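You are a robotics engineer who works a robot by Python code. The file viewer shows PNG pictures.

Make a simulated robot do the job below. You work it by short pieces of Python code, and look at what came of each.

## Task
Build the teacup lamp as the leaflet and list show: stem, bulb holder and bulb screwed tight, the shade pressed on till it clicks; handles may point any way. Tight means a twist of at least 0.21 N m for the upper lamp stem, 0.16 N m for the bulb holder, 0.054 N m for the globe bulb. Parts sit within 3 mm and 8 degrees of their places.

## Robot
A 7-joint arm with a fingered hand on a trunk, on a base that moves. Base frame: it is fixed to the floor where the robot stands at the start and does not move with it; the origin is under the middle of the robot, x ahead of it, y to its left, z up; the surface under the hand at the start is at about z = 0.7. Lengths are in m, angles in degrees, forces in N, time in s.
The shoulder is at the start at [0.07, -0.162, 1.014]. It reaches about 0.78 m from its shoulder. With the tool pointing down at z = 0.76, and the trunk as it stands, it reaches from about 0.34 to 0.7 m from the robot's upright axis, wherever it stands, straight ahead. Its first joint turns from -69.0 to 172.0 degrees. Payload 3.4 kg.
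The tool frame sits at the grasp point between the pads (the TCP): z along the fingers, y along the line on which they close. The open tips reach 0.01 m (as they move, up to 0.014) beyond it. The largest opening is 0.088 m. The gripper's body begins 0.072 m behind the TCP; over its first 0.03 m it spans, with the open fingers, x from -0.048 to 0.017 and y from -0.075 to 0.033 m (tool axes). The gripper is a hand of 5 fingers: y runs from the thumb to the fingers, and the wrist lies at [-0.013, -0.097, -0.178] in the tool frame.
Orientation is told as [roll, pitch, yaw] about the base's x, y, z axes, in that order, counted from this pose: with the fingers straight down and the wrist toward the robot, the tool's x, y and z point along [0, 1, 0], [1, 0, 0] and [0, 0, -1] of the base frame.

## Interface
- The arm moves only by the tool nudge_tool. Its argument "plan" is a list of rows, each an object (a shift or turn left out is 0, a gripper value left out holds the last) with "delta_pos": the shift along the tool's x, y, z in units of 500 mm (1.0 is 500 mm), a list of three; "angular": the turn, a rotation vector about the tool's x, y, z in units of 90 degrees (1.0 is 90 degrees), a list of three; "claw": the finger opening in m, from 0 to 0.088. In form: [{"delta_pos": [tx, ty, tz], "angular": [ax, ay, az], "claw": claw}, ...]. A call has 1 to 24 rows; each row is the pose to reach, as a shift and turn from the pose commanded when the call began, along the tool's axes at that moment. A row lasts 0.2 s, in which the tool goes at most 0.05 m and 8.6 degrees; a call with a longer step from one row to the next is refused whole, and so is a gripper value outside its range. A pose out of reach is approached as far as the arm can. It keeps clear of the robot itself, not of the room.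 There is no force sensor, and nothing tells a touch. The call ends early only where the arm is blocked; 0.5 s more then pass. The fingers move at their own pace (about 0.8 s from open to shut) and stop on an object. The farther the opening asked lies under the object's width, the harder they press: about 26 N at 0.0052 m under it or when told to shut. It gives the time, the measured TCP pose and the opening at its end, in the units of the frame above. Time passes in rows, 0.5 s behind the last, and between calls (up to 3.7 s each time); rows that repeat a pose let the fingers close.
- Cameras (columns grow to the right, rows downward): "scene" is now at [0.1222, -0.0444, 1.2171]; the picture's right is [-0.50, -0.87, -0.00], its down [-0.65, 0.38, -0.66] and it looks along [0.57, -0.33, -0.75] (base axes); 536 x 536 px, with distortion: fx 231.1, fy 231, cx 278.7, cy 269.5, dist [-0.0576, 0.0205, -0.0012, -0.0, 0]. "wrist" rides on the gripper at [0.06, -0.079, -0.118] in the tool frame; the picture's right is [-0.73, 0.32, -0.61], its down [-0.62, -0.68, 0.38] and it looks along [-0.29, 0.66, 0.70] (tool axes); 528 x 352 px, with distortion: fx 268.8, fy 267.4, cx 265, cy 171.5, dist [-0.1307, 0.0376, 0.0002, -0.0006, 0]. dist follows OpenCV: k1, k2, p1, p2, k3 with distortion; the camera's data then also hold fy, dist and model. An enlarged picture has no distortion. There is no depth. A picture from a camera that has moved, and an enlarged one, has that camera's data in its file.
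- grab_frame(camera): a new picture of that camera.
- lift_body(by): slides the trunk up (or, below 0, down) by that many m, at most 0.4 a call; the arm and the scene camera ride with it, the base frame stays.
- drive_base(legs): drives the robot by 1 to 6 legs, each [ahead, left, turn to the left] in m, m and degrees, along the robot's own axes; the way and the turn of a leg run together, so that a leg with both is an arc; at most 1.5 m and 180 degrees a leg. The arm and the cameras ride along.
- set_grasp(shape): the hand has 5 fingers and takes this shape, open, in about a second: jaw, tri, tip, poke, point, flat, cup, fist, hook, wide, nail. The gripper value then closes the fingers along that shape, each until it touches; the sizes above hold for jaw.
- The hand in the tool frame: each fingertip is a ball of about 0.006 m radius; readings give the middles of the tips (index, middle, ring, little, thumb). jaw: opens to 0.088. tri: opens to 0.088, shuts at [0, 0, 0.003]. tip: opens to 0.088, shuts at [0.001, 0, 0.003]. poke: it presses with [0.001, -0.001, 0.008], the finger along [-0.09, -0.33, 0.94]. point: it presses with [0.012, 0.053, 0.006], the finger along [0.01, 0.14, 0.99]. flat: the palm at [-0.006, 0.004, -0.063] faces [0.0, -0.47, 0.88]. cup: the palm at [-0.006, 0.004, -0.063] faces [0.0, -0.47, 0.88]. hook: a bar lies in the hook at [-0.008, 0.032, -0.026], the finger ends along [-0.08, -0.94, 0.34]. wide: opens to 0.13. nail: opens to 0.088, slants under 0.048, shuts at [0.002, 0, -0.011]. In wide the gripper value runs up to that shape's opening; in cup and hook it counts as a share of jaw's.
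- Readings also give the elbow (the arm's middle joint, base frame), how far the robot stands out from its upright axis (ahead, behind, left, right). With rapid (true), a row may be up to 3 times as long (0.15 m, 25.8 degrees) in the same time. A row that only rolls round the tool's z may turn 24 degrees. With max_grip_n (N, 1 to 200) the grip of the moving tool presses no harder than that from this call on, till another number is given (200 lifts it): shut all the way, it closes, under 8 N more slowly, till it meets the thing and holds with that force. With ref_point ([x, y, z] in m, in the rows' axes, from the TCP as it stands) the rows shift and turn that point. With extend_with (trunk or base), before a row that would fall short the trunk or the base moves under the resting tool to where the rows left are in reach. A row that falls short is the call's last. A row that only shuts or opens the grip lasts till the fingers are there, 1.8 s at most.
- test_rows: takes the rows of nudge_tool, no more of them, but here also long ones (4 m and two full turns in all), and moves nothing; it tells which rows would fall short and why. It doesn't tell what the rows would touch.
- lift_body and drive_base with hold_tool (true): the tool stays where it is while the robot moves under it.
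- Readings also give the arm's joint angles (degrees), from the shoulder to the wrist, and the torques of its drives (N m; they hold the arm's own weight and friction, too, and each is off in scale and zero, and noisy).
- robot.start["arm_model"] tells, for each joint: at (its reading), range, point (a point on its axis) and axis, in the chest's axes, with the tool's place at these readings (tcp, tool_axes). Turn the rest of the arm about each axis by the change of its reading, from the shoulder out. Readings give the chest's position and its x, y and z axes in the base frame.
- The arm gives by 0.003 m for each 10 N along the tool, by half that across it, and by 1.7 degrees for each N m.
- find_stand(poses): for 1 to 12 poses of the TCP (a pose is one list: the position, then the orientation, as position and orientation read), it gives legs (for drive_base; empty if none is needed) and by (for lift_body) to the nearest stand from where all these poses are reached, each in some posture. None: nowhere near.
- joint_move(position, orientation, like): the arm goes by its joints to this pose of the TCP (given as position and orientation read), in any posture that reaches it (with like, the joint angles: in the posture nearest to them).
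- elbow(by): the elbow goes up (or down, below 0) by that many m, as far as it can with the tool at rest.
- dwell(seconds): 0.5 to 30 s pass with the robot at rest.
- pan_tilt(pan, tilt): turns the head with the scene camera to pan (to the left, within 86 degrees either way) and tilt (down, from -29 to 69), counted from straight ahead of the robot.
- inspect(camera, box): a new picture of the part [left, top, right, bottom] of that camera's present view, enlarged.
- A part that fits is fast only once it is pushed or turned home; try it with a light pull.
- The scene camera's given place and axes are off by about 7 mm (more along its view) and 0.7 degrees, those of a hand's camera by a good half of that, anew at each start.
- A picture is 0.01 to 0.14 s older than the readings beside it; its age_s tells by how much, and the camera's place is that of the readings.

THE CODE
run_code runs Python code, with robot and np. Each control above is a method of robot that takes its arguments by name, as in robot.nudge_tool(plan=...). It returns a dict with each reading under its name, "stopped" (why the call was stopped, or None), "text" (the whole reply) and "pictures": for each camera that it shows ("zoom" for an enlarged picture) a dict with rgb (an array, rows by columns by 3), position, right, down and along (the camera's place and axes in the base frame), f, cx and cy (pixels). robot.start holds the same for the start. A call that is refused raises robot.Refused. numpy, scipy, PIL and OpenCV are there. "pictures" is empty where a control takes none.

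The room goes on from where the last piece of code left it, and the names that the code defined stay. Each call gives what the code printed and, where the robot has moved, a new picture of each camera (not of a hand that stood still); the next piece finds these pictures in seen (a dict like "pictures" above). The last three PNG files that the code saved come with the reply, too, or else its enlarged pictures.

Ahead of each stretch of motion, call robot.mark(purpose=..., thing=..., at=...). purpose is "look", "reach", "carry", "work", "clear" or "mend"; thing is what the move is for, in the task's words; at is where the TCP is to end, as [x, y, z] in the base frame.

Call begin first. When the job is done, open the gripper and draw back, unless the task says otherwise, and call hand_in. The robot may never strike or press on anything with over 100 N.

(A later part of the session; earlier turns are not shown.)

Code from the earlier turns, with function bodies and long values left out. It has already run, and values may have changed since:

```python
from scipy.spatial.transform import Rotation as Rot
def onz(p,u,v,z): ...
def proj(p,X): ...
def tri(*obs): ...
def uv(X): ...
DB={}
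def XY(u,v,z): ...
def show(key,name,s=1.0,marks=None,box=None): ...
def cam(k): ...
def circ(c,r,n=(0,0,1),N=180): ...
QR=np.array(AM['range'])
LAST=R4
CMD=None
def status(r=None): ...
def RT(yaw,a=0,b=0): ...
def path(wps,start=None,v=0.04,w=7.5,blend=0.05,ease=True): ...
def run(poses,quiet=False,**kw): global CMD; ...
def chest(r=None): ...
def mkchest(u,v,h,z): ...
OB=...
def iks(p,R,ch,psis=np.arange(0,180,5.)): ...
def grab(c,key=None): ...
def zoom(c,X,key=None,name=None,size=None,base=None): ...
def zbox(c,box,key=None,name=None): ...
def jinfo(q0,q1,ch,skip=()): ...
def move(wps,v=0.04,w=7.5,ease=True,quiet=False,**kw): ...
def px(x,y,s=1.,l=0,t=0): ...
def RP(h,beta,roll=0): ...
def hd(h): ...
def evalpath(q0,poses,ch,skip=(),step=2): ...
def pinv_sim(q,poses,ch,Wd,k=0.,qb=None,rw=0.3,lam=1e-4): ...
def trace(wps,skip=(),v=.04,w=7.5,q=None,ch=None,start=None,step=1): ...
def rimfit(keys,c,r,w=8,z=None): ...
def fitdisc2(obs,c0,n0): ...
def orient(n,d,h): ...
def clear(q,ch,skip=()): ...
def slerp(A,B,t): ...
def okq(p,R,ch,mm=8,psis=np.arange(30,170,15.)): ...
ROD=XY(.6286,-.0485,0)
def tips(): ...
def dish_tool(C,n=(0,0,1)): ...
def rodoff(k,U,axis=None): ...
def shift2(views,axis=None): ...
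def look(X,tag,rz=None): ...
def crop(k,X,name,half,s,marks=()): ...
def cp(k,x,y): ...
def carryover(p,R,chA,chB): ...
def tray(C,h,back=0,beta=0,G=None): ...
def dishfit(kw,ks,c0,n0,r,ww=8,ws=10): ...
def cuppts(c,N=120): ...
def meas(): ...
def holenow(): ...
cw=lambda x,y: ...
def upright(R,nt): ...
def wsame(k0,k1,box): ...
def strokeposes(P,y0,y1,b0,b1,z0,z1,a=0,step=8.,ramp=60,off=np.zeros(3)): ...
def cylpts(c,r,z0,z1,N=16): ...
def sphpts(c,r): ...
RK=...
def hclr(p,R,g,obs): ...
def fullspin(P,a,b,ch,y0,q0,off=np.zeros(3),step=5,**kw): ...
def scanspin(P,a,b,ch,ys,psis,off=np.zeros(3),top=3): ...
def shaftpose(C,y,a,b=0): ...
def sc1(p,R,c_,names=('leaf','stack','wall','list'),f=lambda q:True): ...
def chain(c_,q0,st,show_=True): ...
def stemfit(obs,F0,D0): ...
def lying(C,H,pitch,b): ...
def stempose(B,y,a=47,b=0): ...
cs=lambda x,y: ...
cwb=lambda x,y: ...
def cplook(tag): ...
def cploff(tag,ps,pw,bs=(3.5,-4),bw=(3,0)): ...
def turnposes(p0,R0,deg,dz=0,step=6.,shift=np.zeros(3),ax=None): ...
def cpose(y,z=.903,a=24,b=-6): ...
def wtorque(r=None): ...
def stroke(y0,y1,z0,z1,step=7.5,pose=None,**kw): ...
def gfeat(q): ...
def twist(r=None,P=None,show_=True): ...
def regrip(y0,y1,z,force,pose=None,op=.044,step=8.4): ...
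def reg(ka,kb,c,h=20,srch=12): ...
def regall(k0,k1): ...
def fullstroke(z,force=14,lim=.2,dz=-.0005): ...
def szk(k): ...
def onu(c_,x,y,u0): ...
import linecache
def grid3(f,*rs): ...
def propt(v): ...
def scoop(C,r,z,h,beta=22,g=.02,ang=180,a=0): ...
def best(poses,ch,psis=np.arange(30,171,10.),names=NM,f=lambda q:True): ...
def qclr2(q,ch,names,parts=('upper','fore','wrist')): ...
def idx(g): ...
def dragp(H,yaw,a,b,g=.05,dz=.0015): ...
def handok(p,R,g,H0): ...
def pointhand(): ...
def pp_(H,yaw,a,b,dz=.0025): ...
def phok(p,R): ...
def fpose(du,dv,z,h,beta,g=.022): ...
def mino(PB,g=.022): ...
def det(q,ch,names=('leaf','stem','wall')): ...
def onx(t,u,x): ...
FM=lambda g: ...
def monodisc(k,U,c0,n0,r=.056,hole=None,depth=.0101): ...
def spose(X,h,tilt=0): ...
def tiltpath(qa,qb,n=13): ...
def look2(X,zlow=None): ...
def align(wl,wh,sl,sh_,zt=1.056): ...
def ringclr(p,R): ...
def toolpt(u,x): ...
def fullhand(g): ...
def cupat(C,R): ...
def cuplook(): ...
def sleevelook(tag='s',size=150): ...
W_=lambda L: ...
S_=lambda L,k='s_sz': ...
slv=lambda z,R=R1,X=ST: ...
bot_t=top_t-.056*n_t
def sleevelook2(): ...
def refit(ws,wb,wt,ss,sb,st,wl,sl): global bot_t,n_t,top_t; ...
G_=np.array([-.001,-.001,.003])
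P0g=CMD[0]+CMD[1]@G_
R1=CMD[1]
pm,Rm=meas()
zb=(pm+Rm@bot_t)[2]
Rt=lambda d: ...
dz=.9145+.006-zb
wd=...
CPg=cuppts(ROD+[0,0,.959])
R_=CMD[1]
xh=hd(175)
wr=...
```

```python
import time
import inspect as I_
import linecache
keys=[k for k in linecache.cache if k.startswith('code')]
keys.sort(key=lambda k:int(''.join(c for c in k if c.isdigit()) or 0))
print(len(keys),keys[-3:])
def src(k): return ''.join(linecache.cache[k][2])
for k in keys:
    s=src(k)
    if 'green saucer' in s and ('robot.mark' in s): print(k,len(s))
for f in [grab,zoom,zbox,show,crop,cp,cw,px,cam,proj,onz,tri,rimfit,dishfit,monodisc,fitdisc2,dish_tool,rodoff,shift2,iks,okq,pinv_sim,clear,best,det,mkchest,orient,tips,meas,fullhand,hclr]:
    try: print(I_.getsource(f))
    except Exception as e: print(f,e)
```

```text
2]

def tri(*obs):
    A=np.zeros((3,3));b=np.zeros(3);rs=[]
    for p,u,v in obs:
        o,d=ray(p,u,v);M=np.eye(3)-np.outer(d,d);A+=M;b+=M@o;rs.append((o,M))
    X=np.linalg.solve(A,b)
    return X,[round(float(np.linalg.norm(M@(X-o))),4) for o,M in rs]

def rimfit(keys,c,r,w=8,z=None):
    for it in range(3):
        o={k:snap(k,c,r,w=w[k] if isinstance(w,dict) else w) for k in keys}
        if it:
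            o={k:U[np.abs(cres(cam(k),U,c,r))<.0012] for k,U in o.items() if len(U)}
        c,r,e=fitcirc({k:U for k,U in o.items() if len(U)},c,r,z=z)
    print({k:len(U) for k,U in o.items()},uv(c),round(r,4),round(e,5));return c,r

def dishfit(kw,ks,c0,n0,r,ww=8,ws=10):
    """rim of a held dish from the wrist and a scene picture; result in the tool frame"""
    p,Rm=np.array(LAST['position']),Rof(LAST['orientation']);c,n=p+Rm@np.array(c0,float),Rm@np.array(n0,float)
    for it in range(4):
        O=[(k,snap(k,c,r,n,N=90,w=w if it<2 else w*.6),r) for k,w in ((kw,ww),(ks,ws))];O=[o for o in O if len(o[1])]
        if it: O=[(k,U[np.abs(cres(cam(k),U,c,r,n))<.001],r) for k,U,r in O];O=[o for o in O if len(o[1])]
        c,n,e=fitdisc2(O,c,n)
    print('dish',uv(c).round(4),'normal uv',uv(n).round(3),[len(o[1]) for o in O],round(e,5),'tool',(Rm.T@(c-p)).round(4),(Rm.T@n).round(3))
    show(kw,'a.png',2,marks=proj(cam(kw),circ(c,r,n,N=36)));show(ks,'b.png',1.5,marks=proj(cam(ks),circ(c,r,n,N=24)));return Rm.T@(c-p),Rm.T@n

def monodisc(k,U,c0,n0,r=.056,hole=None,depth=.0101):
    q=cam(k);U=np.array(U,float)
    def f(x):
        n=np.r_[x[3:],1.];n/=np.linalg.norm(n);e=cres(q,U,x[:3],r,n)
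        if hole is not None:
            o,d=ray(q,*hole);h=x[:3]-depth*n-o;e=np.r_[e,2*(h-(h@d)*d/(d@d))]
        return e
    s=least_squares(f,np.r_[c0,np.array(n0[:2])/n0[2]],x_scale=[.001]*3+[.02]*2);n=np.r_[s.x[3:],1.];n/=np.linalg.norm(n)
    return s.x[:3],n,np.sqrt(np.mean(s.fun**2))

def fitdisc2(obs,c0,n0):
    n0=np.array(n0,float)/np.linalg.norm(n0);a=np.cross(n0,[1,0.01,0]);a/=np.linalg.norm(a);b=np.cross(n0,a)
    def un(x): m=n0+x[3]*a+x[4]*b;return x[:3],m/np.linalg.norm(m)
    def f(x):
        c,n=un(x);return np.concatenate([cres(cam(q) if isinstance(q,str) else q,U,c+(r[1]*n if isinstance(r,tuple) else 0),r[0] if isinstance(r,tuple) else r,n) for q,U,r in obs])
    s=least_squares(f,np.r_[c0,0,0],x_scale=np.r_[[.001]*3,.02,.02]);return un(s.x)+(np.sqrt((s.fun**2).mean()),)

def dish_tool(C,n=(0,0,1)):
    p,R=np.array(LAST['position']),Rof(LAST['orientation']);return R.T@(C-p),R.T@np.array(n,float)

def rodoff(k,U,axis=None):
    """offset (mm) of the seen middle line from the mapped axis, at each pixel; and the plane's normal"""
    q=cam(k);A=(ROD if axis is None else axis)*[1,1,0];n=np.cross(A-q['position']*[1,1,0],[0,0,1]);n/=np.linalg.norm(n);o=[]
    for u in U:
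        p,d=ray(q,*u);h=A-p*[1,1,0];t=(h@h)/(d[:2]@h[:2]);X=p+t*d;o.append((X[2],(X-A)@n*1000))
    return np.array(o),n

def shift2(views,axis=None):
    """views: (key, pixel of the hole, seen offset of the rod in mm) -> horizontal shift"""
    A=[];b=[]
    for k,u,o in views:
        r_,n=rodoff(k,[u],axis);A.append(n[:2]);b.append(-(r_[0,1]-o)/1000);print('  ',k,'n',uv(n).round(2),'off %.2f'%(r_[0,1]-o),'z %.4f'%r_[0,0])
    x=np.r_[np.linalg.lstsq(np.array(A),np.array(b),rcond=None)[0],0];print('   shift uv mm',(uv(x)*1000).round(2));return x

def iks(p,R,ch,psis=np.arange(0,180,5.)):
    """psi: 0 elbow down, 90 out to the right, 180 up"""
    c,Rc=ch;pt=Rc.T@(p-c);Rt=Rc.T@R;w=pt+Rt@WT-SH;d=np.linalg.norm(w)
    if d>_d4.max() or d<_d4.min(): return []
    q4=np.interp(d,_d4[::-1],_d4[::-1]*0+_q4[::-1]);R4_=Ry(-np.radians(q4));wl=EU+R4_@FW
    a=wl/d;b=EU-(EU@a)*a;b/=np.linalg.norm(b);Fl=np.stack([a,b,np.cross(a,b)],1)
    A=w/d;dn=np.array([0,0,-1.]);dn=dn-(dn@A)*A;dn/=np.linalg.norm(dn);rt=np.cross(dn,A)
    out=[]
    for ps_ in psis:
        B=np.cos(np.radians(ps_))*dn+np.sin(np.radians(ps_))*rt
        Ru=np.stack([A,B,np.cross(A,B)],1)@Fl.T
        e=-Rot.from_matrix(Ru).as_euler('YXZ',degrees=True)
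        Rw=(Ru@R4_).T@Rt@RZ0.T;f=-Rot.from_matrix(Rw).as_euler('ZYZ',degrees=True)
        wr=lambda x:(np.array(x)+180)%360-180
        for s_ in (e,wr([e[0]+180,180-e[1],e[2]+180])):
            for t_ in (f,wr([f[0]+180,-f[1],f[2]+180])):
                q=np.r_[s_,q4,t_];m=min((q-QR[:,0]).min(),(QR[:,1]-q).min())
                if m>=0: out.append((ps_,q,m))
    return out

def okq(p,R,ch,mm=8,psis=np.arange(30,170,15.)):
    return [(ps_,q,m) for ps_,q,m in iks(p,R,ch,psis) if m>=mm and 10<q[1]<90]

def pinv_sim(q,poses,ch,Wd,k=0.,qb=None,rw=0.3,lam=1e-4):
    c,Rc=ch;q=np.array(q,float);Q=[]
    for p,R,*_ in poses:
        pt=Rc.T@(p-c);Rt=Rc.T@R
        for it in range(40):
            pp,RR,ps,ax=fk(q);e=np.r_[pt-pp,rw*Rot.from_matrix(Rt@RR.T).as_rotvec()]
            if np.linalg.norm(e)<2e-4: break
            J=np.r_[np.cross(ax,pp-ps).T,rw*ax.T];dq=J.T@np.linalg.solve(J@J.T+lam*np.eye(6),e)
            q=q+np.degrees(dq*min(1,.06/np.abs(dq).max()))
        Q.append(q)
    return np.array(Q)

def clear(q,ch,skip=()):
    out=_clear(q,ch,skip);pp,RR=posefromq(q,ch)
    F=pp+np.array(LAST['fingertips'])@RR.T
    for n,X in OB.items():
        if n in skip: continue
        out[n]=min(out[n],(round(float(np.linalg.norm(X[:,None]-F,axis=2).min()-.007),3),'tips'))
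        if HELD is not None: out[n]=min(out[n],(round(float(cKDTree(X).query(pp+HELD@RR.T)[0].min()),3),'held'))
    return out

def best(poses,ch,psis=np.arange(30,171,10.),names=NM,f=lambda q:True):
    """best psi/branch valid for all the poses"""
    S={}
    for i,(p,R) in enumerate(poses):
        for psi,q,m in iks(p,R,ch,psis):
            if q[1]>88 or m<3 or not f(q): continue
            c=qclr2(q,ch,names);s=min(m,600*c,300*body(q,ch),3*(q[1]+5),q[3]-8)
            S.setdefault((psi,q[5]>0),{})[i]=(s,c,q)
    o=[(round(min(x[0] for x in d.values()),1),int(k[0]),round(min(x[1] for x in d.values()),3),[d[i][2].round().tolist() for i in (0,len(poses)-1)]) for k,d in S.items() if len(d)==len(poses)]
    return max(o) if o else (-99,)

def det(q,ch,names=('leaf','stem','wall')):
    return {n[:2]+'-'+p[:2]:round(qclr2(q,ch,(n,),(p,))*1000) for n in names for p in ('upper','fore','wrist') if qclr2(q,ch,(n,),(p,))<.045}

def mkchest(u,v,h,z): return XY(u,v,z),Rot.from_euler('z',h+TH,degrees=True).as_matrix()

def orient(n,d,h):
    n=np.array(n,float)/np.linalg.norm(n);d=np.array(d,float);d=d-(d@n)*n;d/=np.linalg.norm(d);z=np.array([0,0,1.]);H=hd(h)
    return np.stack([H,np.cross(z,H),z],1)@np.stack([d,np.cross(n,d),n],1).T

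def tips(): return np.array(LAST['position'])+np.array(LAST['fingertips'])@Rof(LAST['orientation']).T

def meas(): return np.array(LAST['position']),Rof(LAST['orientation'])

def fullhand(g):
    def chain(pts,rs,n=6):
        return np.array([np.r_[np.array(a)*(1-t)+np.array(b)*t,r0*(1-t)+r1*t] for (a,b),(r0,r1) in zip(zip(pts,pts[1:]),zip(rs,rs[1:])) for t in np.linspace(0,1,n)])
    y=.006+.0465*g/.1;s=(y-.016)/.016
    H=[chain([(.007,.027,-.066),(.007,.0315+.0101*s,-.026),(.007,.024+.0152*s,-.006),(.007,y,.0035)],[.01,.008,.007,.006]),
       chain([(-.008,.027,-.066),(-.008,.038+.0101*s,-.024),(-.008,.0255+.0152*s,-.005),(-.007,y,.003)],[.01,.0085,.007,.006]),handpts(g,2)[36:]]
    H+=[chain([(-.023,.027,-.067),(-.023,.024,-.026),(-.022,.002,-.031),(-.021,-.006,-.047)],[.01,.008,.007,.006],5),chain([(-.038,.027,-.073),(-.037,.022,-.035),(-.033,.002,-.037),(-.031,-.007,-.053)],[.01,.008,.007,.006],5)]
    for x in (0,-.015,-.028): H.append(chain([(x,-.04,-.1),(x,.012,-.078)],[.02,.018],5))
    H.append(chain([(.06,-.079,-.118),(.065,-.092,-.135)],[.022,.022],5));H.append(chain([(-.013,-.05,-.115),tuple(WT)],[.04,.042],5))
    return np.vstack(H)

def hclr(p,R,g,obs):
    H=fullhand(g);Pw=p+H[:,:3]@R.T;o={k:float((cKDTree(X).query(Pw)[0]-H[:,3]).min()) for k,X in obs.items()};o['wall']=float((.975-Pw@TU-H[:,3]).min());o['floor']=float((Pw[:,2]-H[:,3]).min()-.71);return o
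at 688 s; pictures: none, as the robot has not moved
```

```python
status()
print(OB.keys())
YS=XY(.5155,-.602,0)
GTh=np.array([0,-.031,.002])
ch=chest();q0=np.array(LAST['joint angles'])
for st in ((.08,-.2,30),(.06,-.2,30),(.04,-.2,25),(.08,-.25,25),(.02,-.2,20)):
  for z in (1.2,1.26):
    c2=mkchest(*st,z)
    for yaw in (-10,5):
        Rd=RT(yaw,0,17)
        P=[(YS+[0,0,.74]-Rd@GTh,Rd),(YS+[0,0,.705]-Rd@GTh,Rd),(XY(.354,-.445,.705)-Rd@GTh,Rd)]
        print(st,z,yaw,best(P,c2,names=('leaf','list','wall')))
    for h in (10,22,32):
        C=XY(.354,-.445,.7068);Rg=RP(h,0)
        P=[(C-.075*Rg[:,2]+[0,0,.04],Rg),(C-.075*Rg[:,2],Rg),(C-.035*Rg[:,2],Rg),(C-.035*Rg[:,2]+[0,0,.1],Rg)]
        print('   tray',h,best(P,c2,names=('leaf','list','wall')))
```

```text
t 688.1 stop None pos [ 0.6239 -0.2841  1.0441] uv [ 0.6827 -0.0619  1.0441] ori [27.7, 2.3, 65.7] grip 0.0496 tri
  q [52.3, 65.9, -90.3, 83.9, 131.9, -49.1, -59.3] tq [7.4, 5.52, 3.78, 0.66, 0.49, -0.17, -0.05] elbow uv [ 0.6178 -0.3075  1.3569] base [0.217, -0.1004, 10.4] chest z 1.4515
  meas-cmd mm [ 0.8 -0.5  2.9] deg [-0.1  0.1  0.3]
dict_keys(['list', 'leaf', 'shade', 'lamp', 'wall', 'lbase', 'ysau', 'prop', 'plate', 'ycup', 'bulb', 'bowl', 'psau', 'pcup', 'stack', 'stem', 'gsau', 'gcup'])
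(0.08, -0.2, 30) 1.2 -10 (np.float64(10.0), 170, np.float64(0.139), [[-50.0, 84.0, -33.0, 85.0, 127.0, 47.0, -4.0], [-56.0, 55.0, -25.0, 112.0, 123.0, 66.0, -46.0]])
(0.08, -0.2, 30) 1.2 5 (np.float64(10.0), 90, np.float64(0.137), [[-48.0, 38.0, 35.0, 78.0, 116.0, -15.0, -64.0], [-53.0, -2.0, 34.0, 109.0, 74.0, -14.0, -52.0]])
   tray 10 (-99,)
   tray 22 (np.float64(-38.7), 90, np.float64(0.305), [[-50.0, -18.0, 60.0, 93.0, 105.0, -58.0, 73.0], [-57.0, -18.0, 56.0, 112.0, 100.0, -51.0, 90.0]])
   tray 32 (np.float64(-15.7), 90, np.float64(0.322), [[-52.0, -9.0, 58.0, 87.0, 108.0, -64.0, 68.0], [-58.0, -10.0, 55.0, 107.0, 104.0, -57.0, 84.0]])
(0.08, -0.2, 30) 1.26 -10 (np.float64(18.2), 170, np.float64(0.139), [[-13.0, 74.0, -69.0, 69.0, 124.0, 46.0, 0.0], [-43.0, 49.0, -36.0, 96.0, 120.0, 63.0, -40.0]])
(0.08, -0.2, 30) 1.26 5 (np.float64(19.8), 170, np.float64(0.137), [[-17.0, 72.0, -65.0, 61.0, 98.0, 45.0, 13.0], [-46.0, 51.0, -32.0, 93.0, 106.0, 52.0, -36.0]])
   tray 10 (np.float64(-19.5), 120, np.float64(0.282), [[-54.0, -12.0, 36.0, 83.0, 138.0, -34.0, 49.0], [-63.0, -8.0, 31.0, 103.0, 130.0, -20.0, 66.0]])
   tray 22 (np.float64(-2.2), 110, np.float64(0.306), [[-52.0, -6.0, 42.0, 76.0, 128.0, -47.0, 53.0], [-61.0, -6.0, 38.0, 98.0, 121.0, -35.0, 70.0]])
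   tray 32 (np.float64(5.2), 100, np.float64(0.323), [[-49.0, -1.0, 48.0, 69.0, 119.0, -58.0, 54.0], [-57.0, -3.0, 44.0, 93.0, 114.0, -49.0, 71.0]])
(0.06, -0.2, 30) 1.2 -10 (np.float64(12.9), 90, np.float64(0.139), [[-47.0, 40.0, 31.0, 82.0, 24.0, -10.0, 38.0], [-53.0, 3.0, 26.0, 111.0, -22.0, -16.0, 54.0]])
(0.06, -0.2, 30) 1.2 5 (np.float64(12.7), 90, np.float64(0.137), [[-46.0, 42.0, 33.0, 75.0, 118.0, -15.0, -64.0], [-53.0, 4.0, 30.0, 108.0, 57.0, -11.0, -30.0]])
   tray 10 (-99,)
   tray 22 (np.float64(-30.8), 90, np.float64(0.305), [[-51.0, -15.0, 57.0, 94.0, 105.0, -54.0, 76.0], [-58.0, -14.0, 52.0, 112.0, 99.0, -47.0, 93.0]])
   tray 32 (np.float64(-5.1), 90, np.float64(0.322), [[-52.0, -7.0, 55.0, 88.0, 108.0, -60.0, 71.0], [-59.0, -7.0, 52.0, 107.0, 104.0, -53.0, 87.0]])
(0.06, -0.2, 30) 1.26 -10 (np.float64(21.2), 160, np.float64(0.139), [[-18.0, 72.0, -56.0, 66.0, 120.0, 39.0, -2.0], [-42.0, 50.0, -33.0, 96.0, 122.0, 60.0, -42.0]])
(0.06, -0.2, 30) 1.26 5 (np.float64(25.8), 170, np.float64(0.137), [[-8.0, 72.0, -74.0, 57.0, 98.0, 44.0, 16.0], [-40.0, 55.0, -40.0, 92.0, 111.0, 55.0, -35.0]])
   tray 10 (np.float64(-10.1), 120, np.float64(0.282), [[-54.0, -8.0, 33.0, 84.0, 141.0, -30.0, 49.0], [-63.0, -4.0, 27.0, 104.0, 135.0, -15.0, 64.0]])
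   tray 22 (np.float64(5.3), 110, np.float64(0.306), [[-52.0, -3.0, 39.0, 77.0, 130.0, -43.0, 55.0], [-61.0, -2.0, 35.0, 98.0, 122.0, -31.0, 72.0]])
   tray 32 (np.float64(9.0), 100, np.float64(0.323), [[-49.0, 1.0, 45.0, 71.0, 121.0, -55.0, 56.0], [-57.0, 0.0, 42.0, 93.0, 115.0, -45.0, 73.0]])
(0.04, -0.2, 25) 1.2 -10 (np.float64(17.3), 80, np.float64(0.139), [[-36.0, 42.0, 26.0, 80.0, 34.0, -15.0, 24.0], [-49.0, 10.0, 21.0, 111.0, -21.0, -21.0, 54.0]])
(0.04, -0.2, 25) 1.2 5 (np.float64(23.2), 160, np.float64(0.137), [[7.0, 83.0, -81.0, 73.0, 102.0, 36.0, 8.0], [-43.0, 67.0, -36.0, 108.0, 120.0, 56.0, -45.0]])
   tray 10 (np.float64(-28.4), 100, np.float64(0.282), [[-55.0, -14.0, 42.0, 104.0, 103.0, -33.0, 84.0], [-62.0, -7.0, 35.0, 120.0, 83.0, -23.0, 116.0]])
   tray 22 (np.float64(-11.2), 90, np.float64(0.306), [[-52.0, -9.0, 49.0, 98.0, 103.0, -48.0, 80.0], [-58.0, -5.0, 44.0, 115.0, 94.0, -40.0, 101.0]])
   tray 32 (np.float64(7.2), 90, np.float64(0.323), [[-52.0, 0.0, 47.0, 92.0, 108.0, -54.0, 75.0], [-59.0, 2.0, 45.0, 110.0, 102.0, -47.0, 93.0]])
(0.04, -0.2, 25) 1.26 -10 (np.float64(27.0), 140, np.float64(0.139), [[-13.0, 68.0, -47.0, 63.0, 117.0, 28.0, -12.0], [-37.0, 50.0, -31.0, 96.0, 124.0, 54.0, -49.0]])
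(0.04, -0.2, 25) 1.26 5 (np.float64(29.7), 150, np.float64(0.137), [[-4.0, 69.0, -63.0, 54.0, 85.0, 32.0, 17.0], [-36.0, 55.0, -35.0, 93.0, 112.0, 46.0, -42.0]])
   tray 10 (np.float64(4.3), 120, np.float64(0.282), [[-54.0, -1.0, 25.0, 88.0, -34.0, 22.0, -133.0], [-62.0, 7.0, 19.0, 106.0, -31.0, 6.0, -126.0]])
   tray 22 (np.float64(9.7), 100, np.float64(0.306), [[-49.0, -1.0, 39.0, 81.0, 119.0, -42.0, 63.0], [-56.0, 2.0, 34.0, 101.0, 109.0, -31.0, 84.0]])
   tray 32 (np.float64(13.8), 90, np.float64(0.323), [[-45.0, 3.0, 45.0, 74.0, 112.0, -55.0, 63.0], [-52.0, 3.0, 41.0, 96.0, 106.0, -46.0, 81.0]])
(0.08, -0.25, 25) 1.2 -10 (np.float64(15.0), 140, np.float64(0.139), [[-51.0, 75.0, -11.0, 95.0, 138.0, 40.0, -38.0], [-50.0, 43.0, -21.0, 116.0, 125.0, 60.0, -67.0]])
(0.08, -0.25, 25) 1.2 5 (np.float64(16.7), 160, np.float64(0.137), [[-19.0, 85.0, -57.0, 90.0, 116.0, 42.0, -13.0], [-46.0, 56.0, -32.0, 114.0, 119.0, 57.0, -58.0]])
   tray 10 (-99,)
   tray 22 (np.float64(-43.5), 100, np.float64(0.306), [[-54.0, -20.0, 48.0, 102.0, 101.0, -49.0, 74.0], [-61.0, -17.0, 41.0, 120.0, 92.0, -41.0, 94.0]])
   tray 32 (np.float64(-12.7), 100, np.float64(0.323), [[-56.0, -9.0, 44.0, 98.0, 106.0, -52.0, 71.0], [-63.0, -8.0, 40.0, 116.0, 99.0, -45.0, 88.0]])
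(0.08, -0.25, 25) 1.26 -10 (np.float64(16.8), 150, np.float64(0.139), [[-12.0, 72.0, -58.0, 81.0, 132.0, 44.0, -23.0], [-35.0, 45.0, -38.0, 100.0, 123.0, 63.0, -54.0]])
(0.08, -0.25, 25) 1.26 5 (np.float64(16.7), 170, np.float64(0.137), [[19.0, 74.0, -103.0, 75.0, 116.0, 48.0, -3.0], [-26.0, 55.0, -56.0, 99.0, 118.0, 62.0, -46.0]])
   tray 10 (np.float64(-25.0), 130, np.float64(0.282), [[-54.0, -13.0, 28.0, 90.0, 135.0, -27.0, 47.0], [-62.0, -8.0, 21.0, 109.0, 122.0, -12.0, 68.0]])
   tray 22 (np.float64(-2.6), 120, np.float64(0.306), [[-54.0, -6.0, 30.0, 86.0, 128.0, -36.0, 52.0], [-62.0, -2.0, 25.0, 106.0, 117.0, -24.0, 72.0]])
   tray 32 (np.float64(6.1), 110, np.float64(0.323), [[-52.0, -1.0, 34.0, 81.0, 120.0, -46.0, 55.0], [-60.0, 0.0, 30.0, 102.0, 112.0, -36.0, 73.0]])
(0.02, -0.2, 20) 1.2 -10 (np.float64(24.8), 120, np.float64(0.139), [[-22.0, 71.0, -23.0, 77.0, -38.0, -19.0, 131.0], [-41.0, 53.0, -20.0, 111.0, -44.0, -52.0, 113.0]])
(0.02, -0.2, 20) 1.2 5 (np.float64(29.4), 140, np.float64(0.137), [[5.0, 78.0, -64.0, 69.0, 92.0, 23.0, 6.0], [-37.0, 65.0, -33.0, 108.0, 125.0, 47.0, -54.0]])
   tray 10 (np.float64(0.4), 100, np.float64(0.282), [[-55.0, -5.0, 32.0, 106.0, 98.0, -24.0, 93.0], [-62.0, 6.0, 26.0, 122.0, 59.0, -16.0, 143.0]])
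   tray 22 (np.float64(7.9), 90, np.float64(0.306), [[-52.0, -1.0, 39.0, 100.0, 101.0, -40.0, 86.0], [-58.0, 6.0, 35.0, 116.0, 88.0, -32.0, 110.0]])
   tray 32 (np.float64(13.0), 80, np.float64(0.323), [[-47.0, 3.0, 46.0, 94.0, 99.0, -55.0, 82.0], [-53.0, 6.0, 43.0, 111.0, 93.0, -48.0, 101.0]])
(0.02, -0.2, 20) 1.26 -10 (np.float64(32.9), 120, np.float64(0.139), [[-5.0, 62.0, -41.0, 59.0, 116.0, 18.0, -25.0], [-31.0, 48.0, -30.0, 95.0, 128.0, 48.0, -58.0]])
(0.02, -0.2, 20) 1.26 5 (np.float64(22.0), 160, np.float64(0.137), [[30.0, 65.0, -107.0, 50.0, 95.0, 35.0, 20.0], [1.0, 64.0, -82.0, 92.0, 124.0, 58.0, -35.0]])
   tray 10 (np.float64(15.0), 170, np.float64(0.283), [[-50.0, 41.0, -25.0, 90.0, 84.0, 39.0, 143.0], [-51.0, 57.0, -30.0, 108.0, 106.0, 48.0, 130.0]])
   tray 22 (np.float64(12.4), 170, np.float64(0.306), [[-48.0, 48.0, -28.0, 84.0, -112.0, -39.0, -21.0], [-54.0, 61.0, -28.0, 102.0, -90.0, -41.0, -38.0]])
   tray 32 (np.float64(14.8), 90, np.float64(0.323), [[-44.0, 10.0, 35.0, 77.0, 113.0, -48.0, 66.0], [-51.0, 12.0, 32.0, 97.0, 105.0, -39.0, 86.0]])
at 688 s; pictures: none, as the robot has not moved
```

```python
print(QR)
def kscore(P,ch,psis=np.arange(40,171,15.),f=lambda q:True):
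    S={}
    for i,(p,R) in enumerate(P):
        any_=False
        for psi,q,m in iks(p,R,ch,psis):
            if q[1]>84 or m<3 or not f(q): continue
            s=min(m,2*(q[1]+5),q[3]-8,abs(q[5])*1.5)
            S.setdefault((psi,q[5]>0),{})[i]=(s,q);any_=True
        if not any_: return (-99,)
    o=[(round(min(x[0] for x in d.values()),1),int(k[0]),[d[i][1].round().tolist() for i in (0,len(P)-1)]) for k,d in S.items() if len(d)==len(P)]
    return max(o) if o else (-99,)
res=[];t0=time.time()
for u in (-.12,-.05,.02):
 for v in (-.36,-.28,-.2,-.12):
  for h in (0,15,30):
    c3=mkchest(u,v,h,1.45);c4=mkchest(u,v,h,1.33)
    th=max((min(kscore([tray(ROD+[0,0,1.125],hh)],c3)[0],kscore([tray(ROD+[0,0,1.0],hh)],c4)[0]),hh) for hh in (55,70))
    c2=mkchest(u,v,h,1.26)
    Rd=RT(0,0,17);dr=kscore([(YS+[0,0,.705]-Rd@GTh,Rd),(XY(.354,-.48,.705)-Rd@GTh,Rd)],c2)
    C=XY(.354,-.48,.7068)
    tr=max((kscore([(C-.075*RP(hh,0)[:,2],RP(hh,0)),(C-.035*RP(hh,0)[:,2],RP(hh,0))],c2)[0],hh) for hh in (0,15,30))
    res.append((min(th[0],dr[0],tr[0]),u,v,h,th,dr[:2],tr))
print(time.time()-t0)
for r in sorted(res)[::-1][:20]: print(r)
```

```text
[[ -66.  170.]
 [ -23.  147.]
 [-147.  147.]
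 [   2.  144.]
 [-164.  164.]
 [ -81.   81.]
 [-172.  172.]]
2.627718210220337
(np.float64(30.1), 0.02, -0.28, 15, (np.float64(42.4), 70), (np.float64(30.1), 115), (np.float64(32.5), 30))
(np.float64(28.5), -0.05, -0.28, 30, (np.float64(47.0), 70), (np.float64(29.5), 130), (np.float64(28.5), 30))
(np.float64(28.1), 0.02, -0.2, 15, (np.float64(48.1), 70), (np.float64(28.1), 145), (np.float64(28.8), 30))
(np.float64(25.2), -0.05, -0.36, 30, (np.float64(33.7), 55), (np.float64(25.2), 100), (np.float64(34.6), 30))
(np.float64(25.1), 0.02, -0.2, 30, (np.float64(47.6), 70), (np.float64(25.1), 160), (np.float64(25.3), 30))
(np.float64(24.8), 0.02, -0.36, 15, (np.float64(25.8), 70), (np.float64(24.8), 70), (np.float64(35.3), 30))
(np.float64(22.8), -0.05, -0.28, 15, (np.float64(34.8), 55), (np.float64(22.8), 40), (np.float64(45.0), 30))
(np.float64(19.7), 0.02, -0.28, 30, (np.float64(43.9), 70), (np.float64(26.1), 130), (np.float64(19.7), 30))
(np.float64(18.8), 0.02, -0.36, 30, (np.float64(44.6), 55), (np.float64(25.2), 100), (np.float64(18.8), 30))
(np.float64(17.4), 0.02, -0.2, 0, (np.float64(36.9), 55), (np.float64(17.4), 145), (np.float64(43.8), 15))
(np.float64(13.5), 0.02, -0.28, 0, (np.float64(13.5), 55), (np.float64(24.0), 115), (np.float64(41.8), 30))
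(np.float64(-24.5), 0.02, -0.36, 0, (np.float64(-24.5), 55), (np.float64(24.5), 70), (np.float64(35.8), 30))
(-99, 0.02, -0.12, 30, (np.float64(42.1), 70), (-99,), (np.float64(26.7), 15))
(-99, 0.02, -0.12, 15, (np.float64(43.1), 70), (-99,), (np.float64(32.0), 15))
(-99, 0.02, -0.12, 0, (np.float64(45.5), 70), (-99,), (np.float64(42.1), 0))
(-99, -0.05, -0.12, 30, (np.float64(45.6), 70), (-99,), (np.float64(32.3), 15))
(-99, -0.05, -0.12, 15, (np.float64(43.5), 55), (-99,), (np.float64(36.8), 15))
(-99, -0.05, -0.12, 0, (np.float64(38.8), 55), (-99,), (np.float64(45.5), 0))
(-99, -0.05, -0.2, 30, (np.float64(44.2), 70), (-99,), (np.float64(29.2), 30))
(-99, -0.05, -0.2, 15, (np.float64(46.3), 55), (-99,), (np.float64(37.8), 15))
at 688 s; pictures: none, as the robot has not moved
```

```python
SY=(.02,-.24,17);ZL=1.26
cL=mkchest(*SY,ZL);cH=mkchest(*SY,1.45)
Rd=RT(0,0,17);VE=-.50
# the arm's pose before the drive = pose above the saucer, carried over
for zz,yaw in ((.86,0),(.86,15)):
    pe=YS+XY(-.02,.02,zz)-Rd@GTh;Re=RT(yaw,0,12)
    pj,Rj=carryover(pe,Re,cL,ch);print('pre',uv(pj).round(3))
    w=[(CMD[0]+XY(.005,-.02,.05),CMD[1],.05),(pj+[0,0,.03],slerp(CMD[1],Rj,.9),.05),(pj,Rj,.05)]
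    Q,m,w_,e=evalpath(q0,path(w),ch);print(Q[-1].round(),m,w_,e,'step',np.abs(np.diff(Q,axis=0)).max().round(),len(Q))
    w2=[(YS+[0,0,.725]-Rd@GTh,Rd),(YS+[0,0,.705]-Rd@GTh,Rd),(XY(.358,VE,.705)-Rd@GTh,Rd),(XY(.365,VE,.78)-Rd@GTh,RT(5,0,2))]
    ps_=path(w2,start=(pe,Re));Q2,m,w_,e=evalpath(Q[-1],ps_,cL,('ysau',));print(Q2[::3].round(),m,w_,e)
```

```text
pre [ 0.807 -0.249  1.061]
[  91.   87. -145.   99.  -26.  -26.  130.] 2 (0.041, 'stem', 'tips') 0.0002 step 69.0 14
[[  88.   85. -146.   97.  -32.  -28.  139.]
 [  56.   61. -141.   67.  -52.  -42.  181.]
 [  47.   57. -139.   73.  -45.  -55.  174.]
 [  46.   59. -140.   95.  -40.  -70.  159.]
 [  68.   75. -146.  112.  -32.  -49.  138.]] -14 (0.045, 'leaf', 'tips') 0.0001
pre [ 0.807 -0.249  1.061]
[  72.   88. -126.   92.  290.  -13. -198.] -126 (0.041, 'stem', 'tips') 0.0001 step 61.0 13
[[  70.   86. -127.   90.  291.  -17. -196.]
 [  51.   64. -130.   66.  300.  -38. -180.]
 [  42.   60. -129.   73.  312.  -52. -190.]
 [  40.   62. -130.   95.  317.  -66. -205.]
 [  57.   78. -133.  112.  330.  -47. -227.]] -166 (0.044, 'leaf', 'tips') 0.0001
at 688 s; pictures: none, as the robot has not moved
```

```python
w0=[(CMD[0]+XY(.008,-.025,.045),CMD[1],.05)]
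qa=pinv_sim(q0,path(w0),ch,None)[-1];print(qa.round())
res=[]
for yaw in (0,12,25):
  Rd=RT(yaw,0,17);Re=RT(yaw,0,12)
  pe=YS+XY(-.03,.03,.84)-Rd@GTh;pj,Rj=carryover(pe,Re,cL,ch)
  for psi,q,m in iks(pj,Rj,ch,np.arange(50,171,15.)):
    if q[1]>88 or m<8: continue
    w2=[(YS+[0,0,.725]-Rd@GTh,Rd),(YS+[0,0,.705]-Rd@GTh,Rd),(XY(.358,VE,.705)-Rd@GTh,Rd),(XY(.365,VE,.78)-Rd@GTh,RT(yaw+3,0,2))]
    Q2,m2,w_,e=evalpath(q,path(w2,start=(pe,Re)),cL,('ysau',),4)
    print(yaw,psi,q.round(),np.abs(q-qa).max().round(),jinfo(qa,q,ch),'|',Q2[-1].round(),m2,w_,'minq6',np.abs(Q2[:,5]).min().round())
C=XY(.354,VE,.7068)
for hh in (15,25,35):
    Rg=RP(hh,0)
    for psi,q,m in iks(C-.105*Rg[:,2]+[0,0,.055],Rg,cL,np.arange(60,171,20.)):
        if q[1]<88 and m>8: print('tray',hh,psi,q.round())
```

```text
56.  73. -89.  88. 132. -54. -58.]
0 50.0 [-21.  32.  29.  99.  39. -44.  -3.] 118.0 (np.float64(0.122), np.float64(1.042), np.float64(0.417), (0.055, 'stem', 'tips')) | [-28.   8.  33. 113.  31. -55. -16.] 26 (np.float64(0.036), 'self', '') minq6 6.0
0 65.0 [-26.  41.  21.  99.  37. -37.  12.] 111.0 (np.float64(0.095), np.float64(1.035), np.float64(0.344), (0.053, 'stem', 'tips')) | [-33.  16.  26. 113.  29. -49.  -3.] 31 (0.045, 'leaf', 'tips') minq6 1.0
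0 80.0 [-31.  51.  14.  99.  30. -30.  31.] 103.0 (np.float64(0.08), np.float64(1.017), np.float64(0.285), (0.051, 'stem', 'tips')) | [-38.  29.  17. 113.  23. -42.  16.] 28 (0.045, 'leaf', 'tips') minq6 1.0
0 80.0 [ -31.   51.   14.   99. -150.   30. -149.] 282.0 (np.float64(0.207), np.float64(1.033), np.float64(0.655), (0.055, 'stem', 'tips')) | [ -38.   29.   17.  113. -157.   42. -164.] 1 (0.045, 'leaf', 'tips') minq6 1.0
0 95.0 [-34.  62.   6.  99.  17. -25.  55.] 115.0 (np.float64(0.07), np.float64(1.002), np.float64(0.252), (0.041, 'leaf', 'tips')) | [-42.  42.   8. 113.  13. -37.  40.] 24 (0.045, 'leaf', 'tips') minq6 1.0
0 110.0 [-35.  72.  -4.  99.  -2. -23.  85.] 143.0 (np.float64(0.067), np.float64(0.995), np.float64(0.249), (0.024, 'leaf', 'tips')) | [-43.  56.  -3. 113.  -0. -35.  67.] 23 (0.045, 'leaf', 'tips') minq6 1.0
0 125.0 [-21.  82. -28.  99. -20. -26. 114.] 172.0 (np.float64(0.071), np.float64(0.997), np.float64(0.282), (0.013, 'leaf', 'tips')) | [-38.  68. -17. 113. -12. -37.  90.] 28 (0.045, 'leaf', 'tips') minq6 1.0
12 50.0 [-20.  33.  31.  95.  56. -46. -25.] 120.0 (np.float64(0.122), np.float64(1.042), np.float64(0.408), (0.055, 'stem', 'tips')) | [-29.  12.  32. 110.  42. -55. -28.] 26 (0.045, 'leaf', 'tips') minq6 26.0
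12 50.0 [ -20.   33.   31.   95. -124.   46.  155.] 256.0 (np.float64(0.25), np.float64(1.042), np.float64(0.647), (0.055, 'stem', 'tips')) | [ -29.   12.   32.  110. -138.   55.  152.] 19 (0.045, 'leaf', 'tips') minq6 26.0
12 65.0 [-25.  42.  23.  95.  58. -36. -15.] 112.0 (np.float64(0.094), np.float64(1.041), np.float64(0.341), (0.055, 'stem', 'tips')) | [-32.  17.  28. 110.  42. -51. -22.] 30 (0.045, 'leaf', 'tips') minq6 14.0
12 80.0 [-30.  52.  16.  95.  57. -26.  -3.] 105.0 (np.float64(0.077), np.float64(1.028), np.float64(0.284), (0.054, 'stem', 'tips')) | [-30.  76. -31. 110. 157.  29. -80.] 7 (0.045, 'leaf', 'tips') minq6 3.0
12 95.0 [-34.  62.   8.  95.  48. -17.  17.] 97.0 (np.float64(0.066), np.float64(1.013), np.float64(0.245), (0.047, 'leaf', 'tips')) | [-37.  27.  21. 110.  40. -43.  -9.] 29 (0.045, 'leaf', 'tips') minq6 1.0
12 95.0 [ -34.   62.    8.   95. -132.   17. -163.] 264.0 (np.float64(0.171), np.float64(1.026), np.float64(0.558), (0.055, 'stem', 'tips')) | [ -37.   27.   21.  110. -140.   43. -189.] -28 (0.045, 'leaf', 'tips') minq6 1.0
12 110.0 [-36.  72.  -2.  95.  14. -10.  62.] 119.0 (np.float64(0.059), np.float64(1.001), np.float64(0.235), (0.037, 'leaf', 'tips')) | [-44.  54.   1. 110.  15. -27.  42.] 22 (0.045, 'leaf', 'tips') minq6 1.0
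12 125.0 [-27.  82. -22.  95. -37. -13. 122.] 180.0 (np.float64(0.058), np.float64(1.0), np.float64(0.282), (0.019, 'leaf', 'tips')) | [-36.  73. -23. 110. -18. -27.  92.] 28 (0.045, 'leaf', 'tips') minq6 1.0
12 125.0 [-27.  82. -22.  95. 143.  13. -58.] 82.0 (np.float64(0.037), np.float64(1.034), np.float64(0.211), (0.055, 'stem', 'tips')) | [-36.  73. -23. 110. 162.  27. -88.] 2 (0.045, 'leaf', 'tips') minq6 1.0
12 140.0 [  75.   85. -134.   95.  -55.  -22.  151.] 208.0 (np.float64(0.054), np.float64(1.023), np.float64(0.334), (0.037, 'leaf', 'tips')) | [  60.   79. -136.  110.  -38.  -40.  132.] -24 (0.045, 'leaf', 'tips') minq6 24.0
12 140.0 [  75.   85. -134.   95.  125.   22.  -29.] 75.0 (np.float64(0.031), np.float64(1.035), np.float64(0.201), (0.055, 'stem', 'tips')) | [  60.   79. -136.  110.  142.   40.  -48.] 11 (0.045, 'leaf', 'tips') minq6 24.0
25 50.0 [-17.  35.  31.  89.  71. -52. -45.] 121.0 (np.float64(0.116), np.float64(1.042), np.float64(0.387), (0.055, 'stem', 'tips')) | [-30.  18.  30. 108.  53. -56. -40.] 25 (0.047, 'leaf', 'tips') minq6 40.0
25 50.0 [ -17.   35.   31.   89. -109.   52.  135.] 241.0 (np.float64(0.26), np.float64(1.042), np.float64(0.647), (0.051, 'wall', 'tips')) | [ -30.   18.   30.  108. -127.   56.  140.] 25 (0.047, 'leaf', 'tips') minq6 40.0
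25 65.0 [-23.  44.  24.  89.  78. -41. -41.] 113.0 (np.float64(0.09), np.float64(1.042), np.float64(0.327), (0.055, 'stem', 'tips')) | [-35.  26.  24. 108.  54. -48. -32.] 31 (0.047, 'leaf', 'tips') minq6 30.0
25 65.0 [ -23.   44.   24.   89. -102.   41.  139.] 234.0 (np.float64(0.213), np.float64(1.042), np.float64(0.535), (0.055, 'stem', 'tips')) | [ -35.   26.   24.  108. -126.   48.  148.] 24 (0.047, 'leaf', 'tips') minq6 30.0
25 80.0 [-28.  53.  16.  89.  86. -30. -38.] 105.0 (np.float64(0.072), np.float64(1.038), np.float64(0.275), (0.055, 'stem', 'tips')) | [-38.  34.  18. 108.  54. -40. -24.] 28 (0.047, 'leaf', 'tips') minq6 21.0
25 80.0 [-28.  53.  16.  89. -94.  30. 142.] 226.0 (np.float64(0.166), np.float64(1.038), np.float64(0.436), (0.055, 'stem', 'tips')) | [ -38.   34.   18.  108. -126.   40.  156.] 16 (0.047, 'leaf', 'tips') minq6 21.0
25 95.0 [-32.  63.   8.  89.  96. -19. -39.] 97.0 (np.float64(0.058), np.float64(1.03), np.float64(0.237), (0.055, 'leaf', 'tips')) | [-22.  79. -41. 108. 146.  19. -75.] 18 (0.047, 'leaf', 'tips') minq6 14.0
25 95.0 [-32.  63.   8.  89. -84.  19. 141.] 216.0 (np.float64(0.117), np.float64(1.024), np.float64(0.355), (0.055, 'stem', 'tips')) | [-22.  79. -41. 108. -34. -19. 105.] 30 (0.047, 'leaf', 'tips') minq6 14.0
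25 110.0 [-33.  72.  -3.  89. 122.  -8. -54.] 89.0 (np.float64(0.044), np.float64(1.031), np.float64(0.214), (0.055, 'stem', 'tips')) | [-27.  78. -34. 108. 150.  18. -81.] 14 (0.047, 'leaf', 'tips') minq6 8.0
25 110.0 [-33.  72.  -3.  89. -58.   8. 126.] 191.0 (np.float64(0.062), np.float64(1.011), np.float64(0.293), (0.046, 'leaf', 'tips')) | [-27.  78. -34. 108. -30. -18.  99.] 30 (0.047, 'leaf', 'tips') minq6 8.0
25 125.0 [ -23.   82.  -24.   89. -131.   -7. -152.] 263.0 (np.float64(0.13), np.float64(1.017), np.float64(0.54), (0.029, 'leaf', 'tips')) | [ -43.   53.    4.  108. -138.   23. -175.] -7 (0.047, 'leaf', 'tips') minq6 6.0
25 125.0 [-23.  82. -24.  89.  49.   7.  28.] 85.0 (np.float64(0.048), np.float64(1.008), np.float64(0.223), (0.041, 'leaf', 'tips')) | [-43.  53.   4. 108.  42. -23.   5.] 23 (0.047, 'leaf', 'tips') minq6 6.0
25 140.0 [  69.   85. -127.   89.   81.   17.    5.] 71.0 (np.float64(0.03), np.float64(1.025), np.float64(0.201), (0.055, 'leaf', 'tips')) | [  53.   81. -125.  108.  130.   29.  -50.] 15 (0.047, 'leaf', 'tips') minq6 20.0
tray 15 80.0 [-42.  -9.  50.  89.  98. -49.  77.]
tray 15 80.0 [ -42.   -9.   50.   89.  -82.   49. -103.]
tray 15 100.0 [-51.   1.  34.  89. 116. -34.  70.]
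tray 15 100.0 [ -51.    1.   34.   89.  -64.   34. -110.]
tray 15 120.0 [-56.  12.  19.  89. 147. -23.  49.]
tray 15 120.0 [ -56.   12.   19.   89.  -33.   23. -131.]
tray 25 60.0 [-33.  -6.  64.  82.  87. -69.  73.]
tray 25 60.0 [ -33.   -6.   64.   82.  -93.   69. -107.]
tray 25 80.0 [-42.   1.  47.  82. 102. -55.  72.]
tray 25 80.0 [ -42.    1.   47.   82.  -78.   55. -108.]
tray 25 100.0 [-50.  10.  32.  82. 121. -42.  65.]
tray 25 100.0 [ -50.   10.   32.   82.  -59.   42. -115.]
tray 25 120.0 [-56.  21.  18.  82. 148. -32.  49.]
tray 25 120.0 [ -56.   21.   18.   82.  -32.   32. -131.]
tray 25 140.0 [ -58.   33.    3.   82.    6.   29. -159.]
tray 25 160.0 [ -56.   45.  -14.   82. -138.  -35.   -3.]
tray 35 80.0 [-41.  10.  45.  74. 105. -62.  67.]
tray 35 80.0 [ -41.   10.   45.   74.  -75.   62. -113.]
tray 35 100.0 [-48.  19.  30.  74. 124. -50.  60.]
tray 35 100.0 [ -48.   19.   30.   74.  -56.   50. -120.]
tray 35 120.0 [-53.  29.  16.  74. 149. -41.  47.]
tray 35 120.0 [ -53.   29.   16.   74.  -31.   41. -133.]
tray 35 140.0 [ -55.   40.   -0.   74.   -1.   38. -153.]
tray 35 160.0 [ -52.   51.  -19.   74. -150.  -41.    8.]
at 688 s; pictures: none, as the robot has not moved
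```

```python
HELD_=None
yaw=22;Rd=RT(yaw,0,17);Re=RT(yaw,0,12)
for SY in ((.02,-.24,17),(.04,-.26,17)):
 for ZL in (1.28,1.32,1.36):
  cL=mkchest(*SY,ZL)
  for VE in (-.52,):
    pe=YS+XY(-.03,.03,.84)-Rd@GTh
    for psi,q,m in iks(pe,Re,cL,[62]):
      if q[1]>88 or m<8 or q[5]>0: continue
      w2=[(YS+[0,0,.725]-Rd@GTh,Rd),(YS+[0,0,.705]-Rd@GTh,Rd),(XY(.358,VE,.705)-Rd@GTh,Rd),(XY(.365,VE,.78)-Rd@GTh,RT(yaw+3,0,2))]
      Q2,m2,w_,e=evalpath(q,path(w2,start=(pe,Re)),cL,('ysau',),4)
      print(SY,ZL,'drag',q.round(),Q2[-1].round(),m2,w_,'q4min',Q2[:,3].min().round(),'minq6',np.abs(Q2[:,5]).min().round())
    C=XY(.354,VE,.7068);Rg=RP(25,0)
    p0=C-.105*Rg[:,2]+[0,0,.055]
    for psi,q,m in iks(p0,Rg,cL,[75,95]):
      if q[1]>88 or m<8: continue
      w3=[(C-.07*Rg[:,2],Rg),(C-.035*Rg[:,2],Rg),(C-.035*Rg[:,2]+[0,0,.1],Rg),tray(XY(.42,-.36,1.02),40),tray(XY(.52,-.2,1.12),55),tray(ROD+[0,0,1.10],68),tray(ROD+[0,0,.98],68)]
      Q3,m3,w_,e=evalpath(q,path(w3,start=(p0,Rg)),cL,('ysau','stem','lamp','gcup','gsau','stack'),4)
      print('     tray',psi,q.round(),Q3[-1].round(),m3,w_,'q4min',Q3[:,3].min().round(),'q2',Q3[:,1].min().round(),Q3[:,1].max().round(),'minq6',np.abs(Q3[:,5]).min().round(),'step',np.abs(np.diff(Q3,axis=0)).max().round())
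```

```text
(0.02, -0.24, 17) 1.28 drag [-21.  41.  23.  87.  75. -40. -40.] [-34.  26.  24. 101.  57. -44. -35.] 26 (0.046, 'leaf', 'tips') q4min 28.0 minq6 32.0
     tray 75 [-38.   3.  51.  72. 102. -60.  67.] [ 29.   9. -14.  80.  49. -64. 139.] -11 (np.float64(0.028), 'self', '') q4min 59.0 q2 2.0 23.0 minq6 51.0 step 13.0
     tray 75 [ -38.    3.   51.   72.  -78.   60. -113.] [  29.    9.  -14.   80. -131.   64.  -41.] -11 (np.float64(0.028), 'self', '') q4min 59.0 q2 2.0 23.0 minq6 51.0 step 13.0
     tray 95 [-45.  11.  35.  72. 121. -48.  61.] [ 33.  19. -30.  80.  57. -55. 148.] -14 (0.065, 'pcup', 'tips') q4min 59.0 q2 11.0 45.0 minq6 11.0 step 22.0
     tray 95 [ -45.   11.   35.   72.  -59.   48. -119.] [  33.   19.  -30.   80. -123.   55.  -33.] -2 (0.065, 'pcup', 'tips') q4min 59.0 q2 11.0 45.0 minq6 11.0 step 22.0
(0.02, -0.24, 17) 1.32 drag [-17.  39.  19.  78.  80. -36. -50.] [  48.   53.   31.  -69.  113.  -44. -181.] -71 (0.061, 'leaf', 'tips') q4min -69.0 minq6 36.0
     tray 75 [-32.   7.  50.  56. 106. -60.  56.] [ 28.   6. -12.  73.  49. -61. 131.] -7 (np.float64(0.032), 'self', '') q4min 35.0 q2 4.0 19.0 minq6 48.0 step 17.0
     tray 75 [ -32.    7.   50.   56.  -74.   60. -124.] [  28.    6.  -12.   73. -131.   61.  -49.] -7 (np.float64(0.032), 'self', '') q4min 35.0 q2 4.0 19.0 minq6 48.0 step 17.0
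     tray 95 [-38.  14.  33.  56. 127. -51.  51.] [-106.  151.   63.   73.  168.   -2.   96.] -40 (0.065, 'pcup', 'tips') q4min 35.0 q2 14.0 151.0 minq6 0.0 step 18.0
     tray 95 [ -38.   14.   33.   56.  -53.   51. -129.] [-106.  151.   63.   73.  -12.    2.  -83.] -40 (0.065, 'pcup', 'tips') q4min 35.0 q2 14.0 151.0 minq6 0.0 step 18.0
(0.02, -0.24, 17) 1.36 drag [-13.  38.  14.  67.  89. -33. -63.] [  41.   47.   32.  -58.  114.  -45. -175.] -60 (0.08, 'leaf', 'tips') q4min -58.0 minq6 34.0
     tray 75 [-23.  14.  47.  31. 113. -63.  40.] [ 28.   5. -11.  64.  52. -55. 123.] 1 (np.float64(0.048), 'self', '') q4min 13.0 q2 5.0 19.0 minq6 41.0 step 33.0
     tray 75 [ -23.   14.   47.   31.  -67.   63. -140.] [  28.    5.  -11.   64. -128.   55.  -57.] 1 (np.float64(0.047), 'self', '') q4min 13.0 q2 5.0 19.0 minq6 42.0 step 33.0
     tray 95 [-26.  18.  29.  31. 134. -59.  36.] [ 45.  26. -67.  64. 266.  25. -39.] -102 (0.065, 'pcup', 'tips') q4min 13.0 q2 16.0 78.0 minq6 3.0 step 33.0
     tray 95 [ -26.   18.   29.   31.  -46.   59. -144.] [  45.   26.  -67.   64.   86.  -25. -219.] -47 (0.065, 'pcup', 'tips') q4min 13.0 q2 16.0 78.0 minq6 3.0 step 33.0
(0.04, -0.26, 17) 1.28 drag [-25.  38.  24.  94.  69. -40. -35.] [-36.  21.  25. 106.  53. -46. -35.] 30 (0.046, 'leaf', 'tips') q4min 46.0 minq6 29.0
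     tray 75 [-38.  -2.  55.  75.  98. -62.  66.] [ 26.   2.  -9.  84.  41. -69. 138.] -21 (np.float64(0.0), 'self', '') q4min 63.0 q2 -6.0 11.0 minq6 55.0 step 12.0
     tray 75 [ -38.   -2.   55.   75.  -82.   62. -114.] [  26.    2.   -9.   84. -139.   69.  -42.] -21 (np.float64(0.0), 'self', '') q4min 63.0 q2 -6.0 11.0 minq6 55.0 step 12.0
     tray 95 [-46.   6.  38.  75. 116. -50.  61.] [ 29.  12. -23.  84.  49. -60. 147.] -9 (np.float64(0.056), 'self', '') q4min 63.0 q2 6.0 30.0 minq6 27.0 step 15.0
     tray 95 [ -46.    6.   38.   75.  -64.   50. -119.] [  29.   12.  -23.   84. -131.   60.  -33.] -7 (np.float64(0.056), 'self', '') q4min 63.0 q2 6.0 30.0 minq6 27.0 step 15.0
(0.04, -0.26, 17) 1.32 drag [-22.  36.  20.  85.  74. -35. -44.] [-33.  21.  21.  97.  56. -39. -41.] 11 (0.05, 'leaf', 'tips') q4min 13.0 minq6 28.0
     tray 75 [-33.   2.  54.  60. 102. -62.  56.] [ 24.  -1.  -5.  77.  40. -65. 129.] -15 (np.float64(0.005), 'self', '') q4min 42.0 q2 -4.0 6.0 minq6 53.0 step 16.0
     tray 75 [ -33.    2.   54.   60.  -78.   62. -124.] [  24.   -1.   -5.   77. -140.   65.  -51.] -15 (np.float64(0.005), 'self', '') q4min 42.0 q2 -4.0 6.0 minq6 53.0 step 16.0
     tray 95 [-39.   8.  36.  60. 121. -52.  51.] [ 27.   9. -21.  77.  49. -56. 140.] -2 (np.float64(0.052), 'self', '') q4min 42.0 q2 9.0 26.0 minq6 17.0 step 19.0
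     tray 95 [ -39.    8.   36.   60.  -59.   52. -129.] [  27.    9.  -21.   77. -131.   56.  -40.] -1 (np.float64(0.052), 'self', '') q4min 42.0 q2 9.0 26.0 minq6 18.0 step 19.0
(0.04, -0.26, 17) 1.36 drag [-18.  35.  16.  75.  82. -32. -57.] [  39.   47.   35.  -63.  118.  -46. -183.] -65 (0.069, 'leaf', 'tips') q4min -63.0 minq6 32.0
     tray 75 [-26.   8.  52.  38. 108. -64.  41.] [ 24.  -2.  -4.  68.  42. -59. 122.] -8 (np.float64(0.006), 'self', '') q4min 10.0 q2 -2.0 17.0 minq6 49.0 step 40.0
     tray 75 [ -26.    8.   52.   38.  -72.   64. -139.] [  24.   -2.   -4.   68. -138.   59.  -58.] -8 (np.float64(0.006), 'self', '') q4min 10.0 q2 -2.0 17.0 minq6 49.0 step 40.0
     tray 95 [-30.  13.  34.  38. 128. -58.  38.] [ 45.  26. -70.  68. 255.  23. -26.] -91 (np.float64(0.05), 'self', '') q4min 10.0 q2 11.0 75.0 minq6 4.0 step 40.0
     tray 95 [ -30.   13.   34.   38.  -52.   58. -142.] [  45.   26.  -70.   68.   75.  -23. -206.] -34 (np.float64(0.051), 'self', '') q4min 10.0 q2 11.0 75.0 minq6 3.0 step 40.0
at 688 s; pictures: none, as the robot has not moved
```

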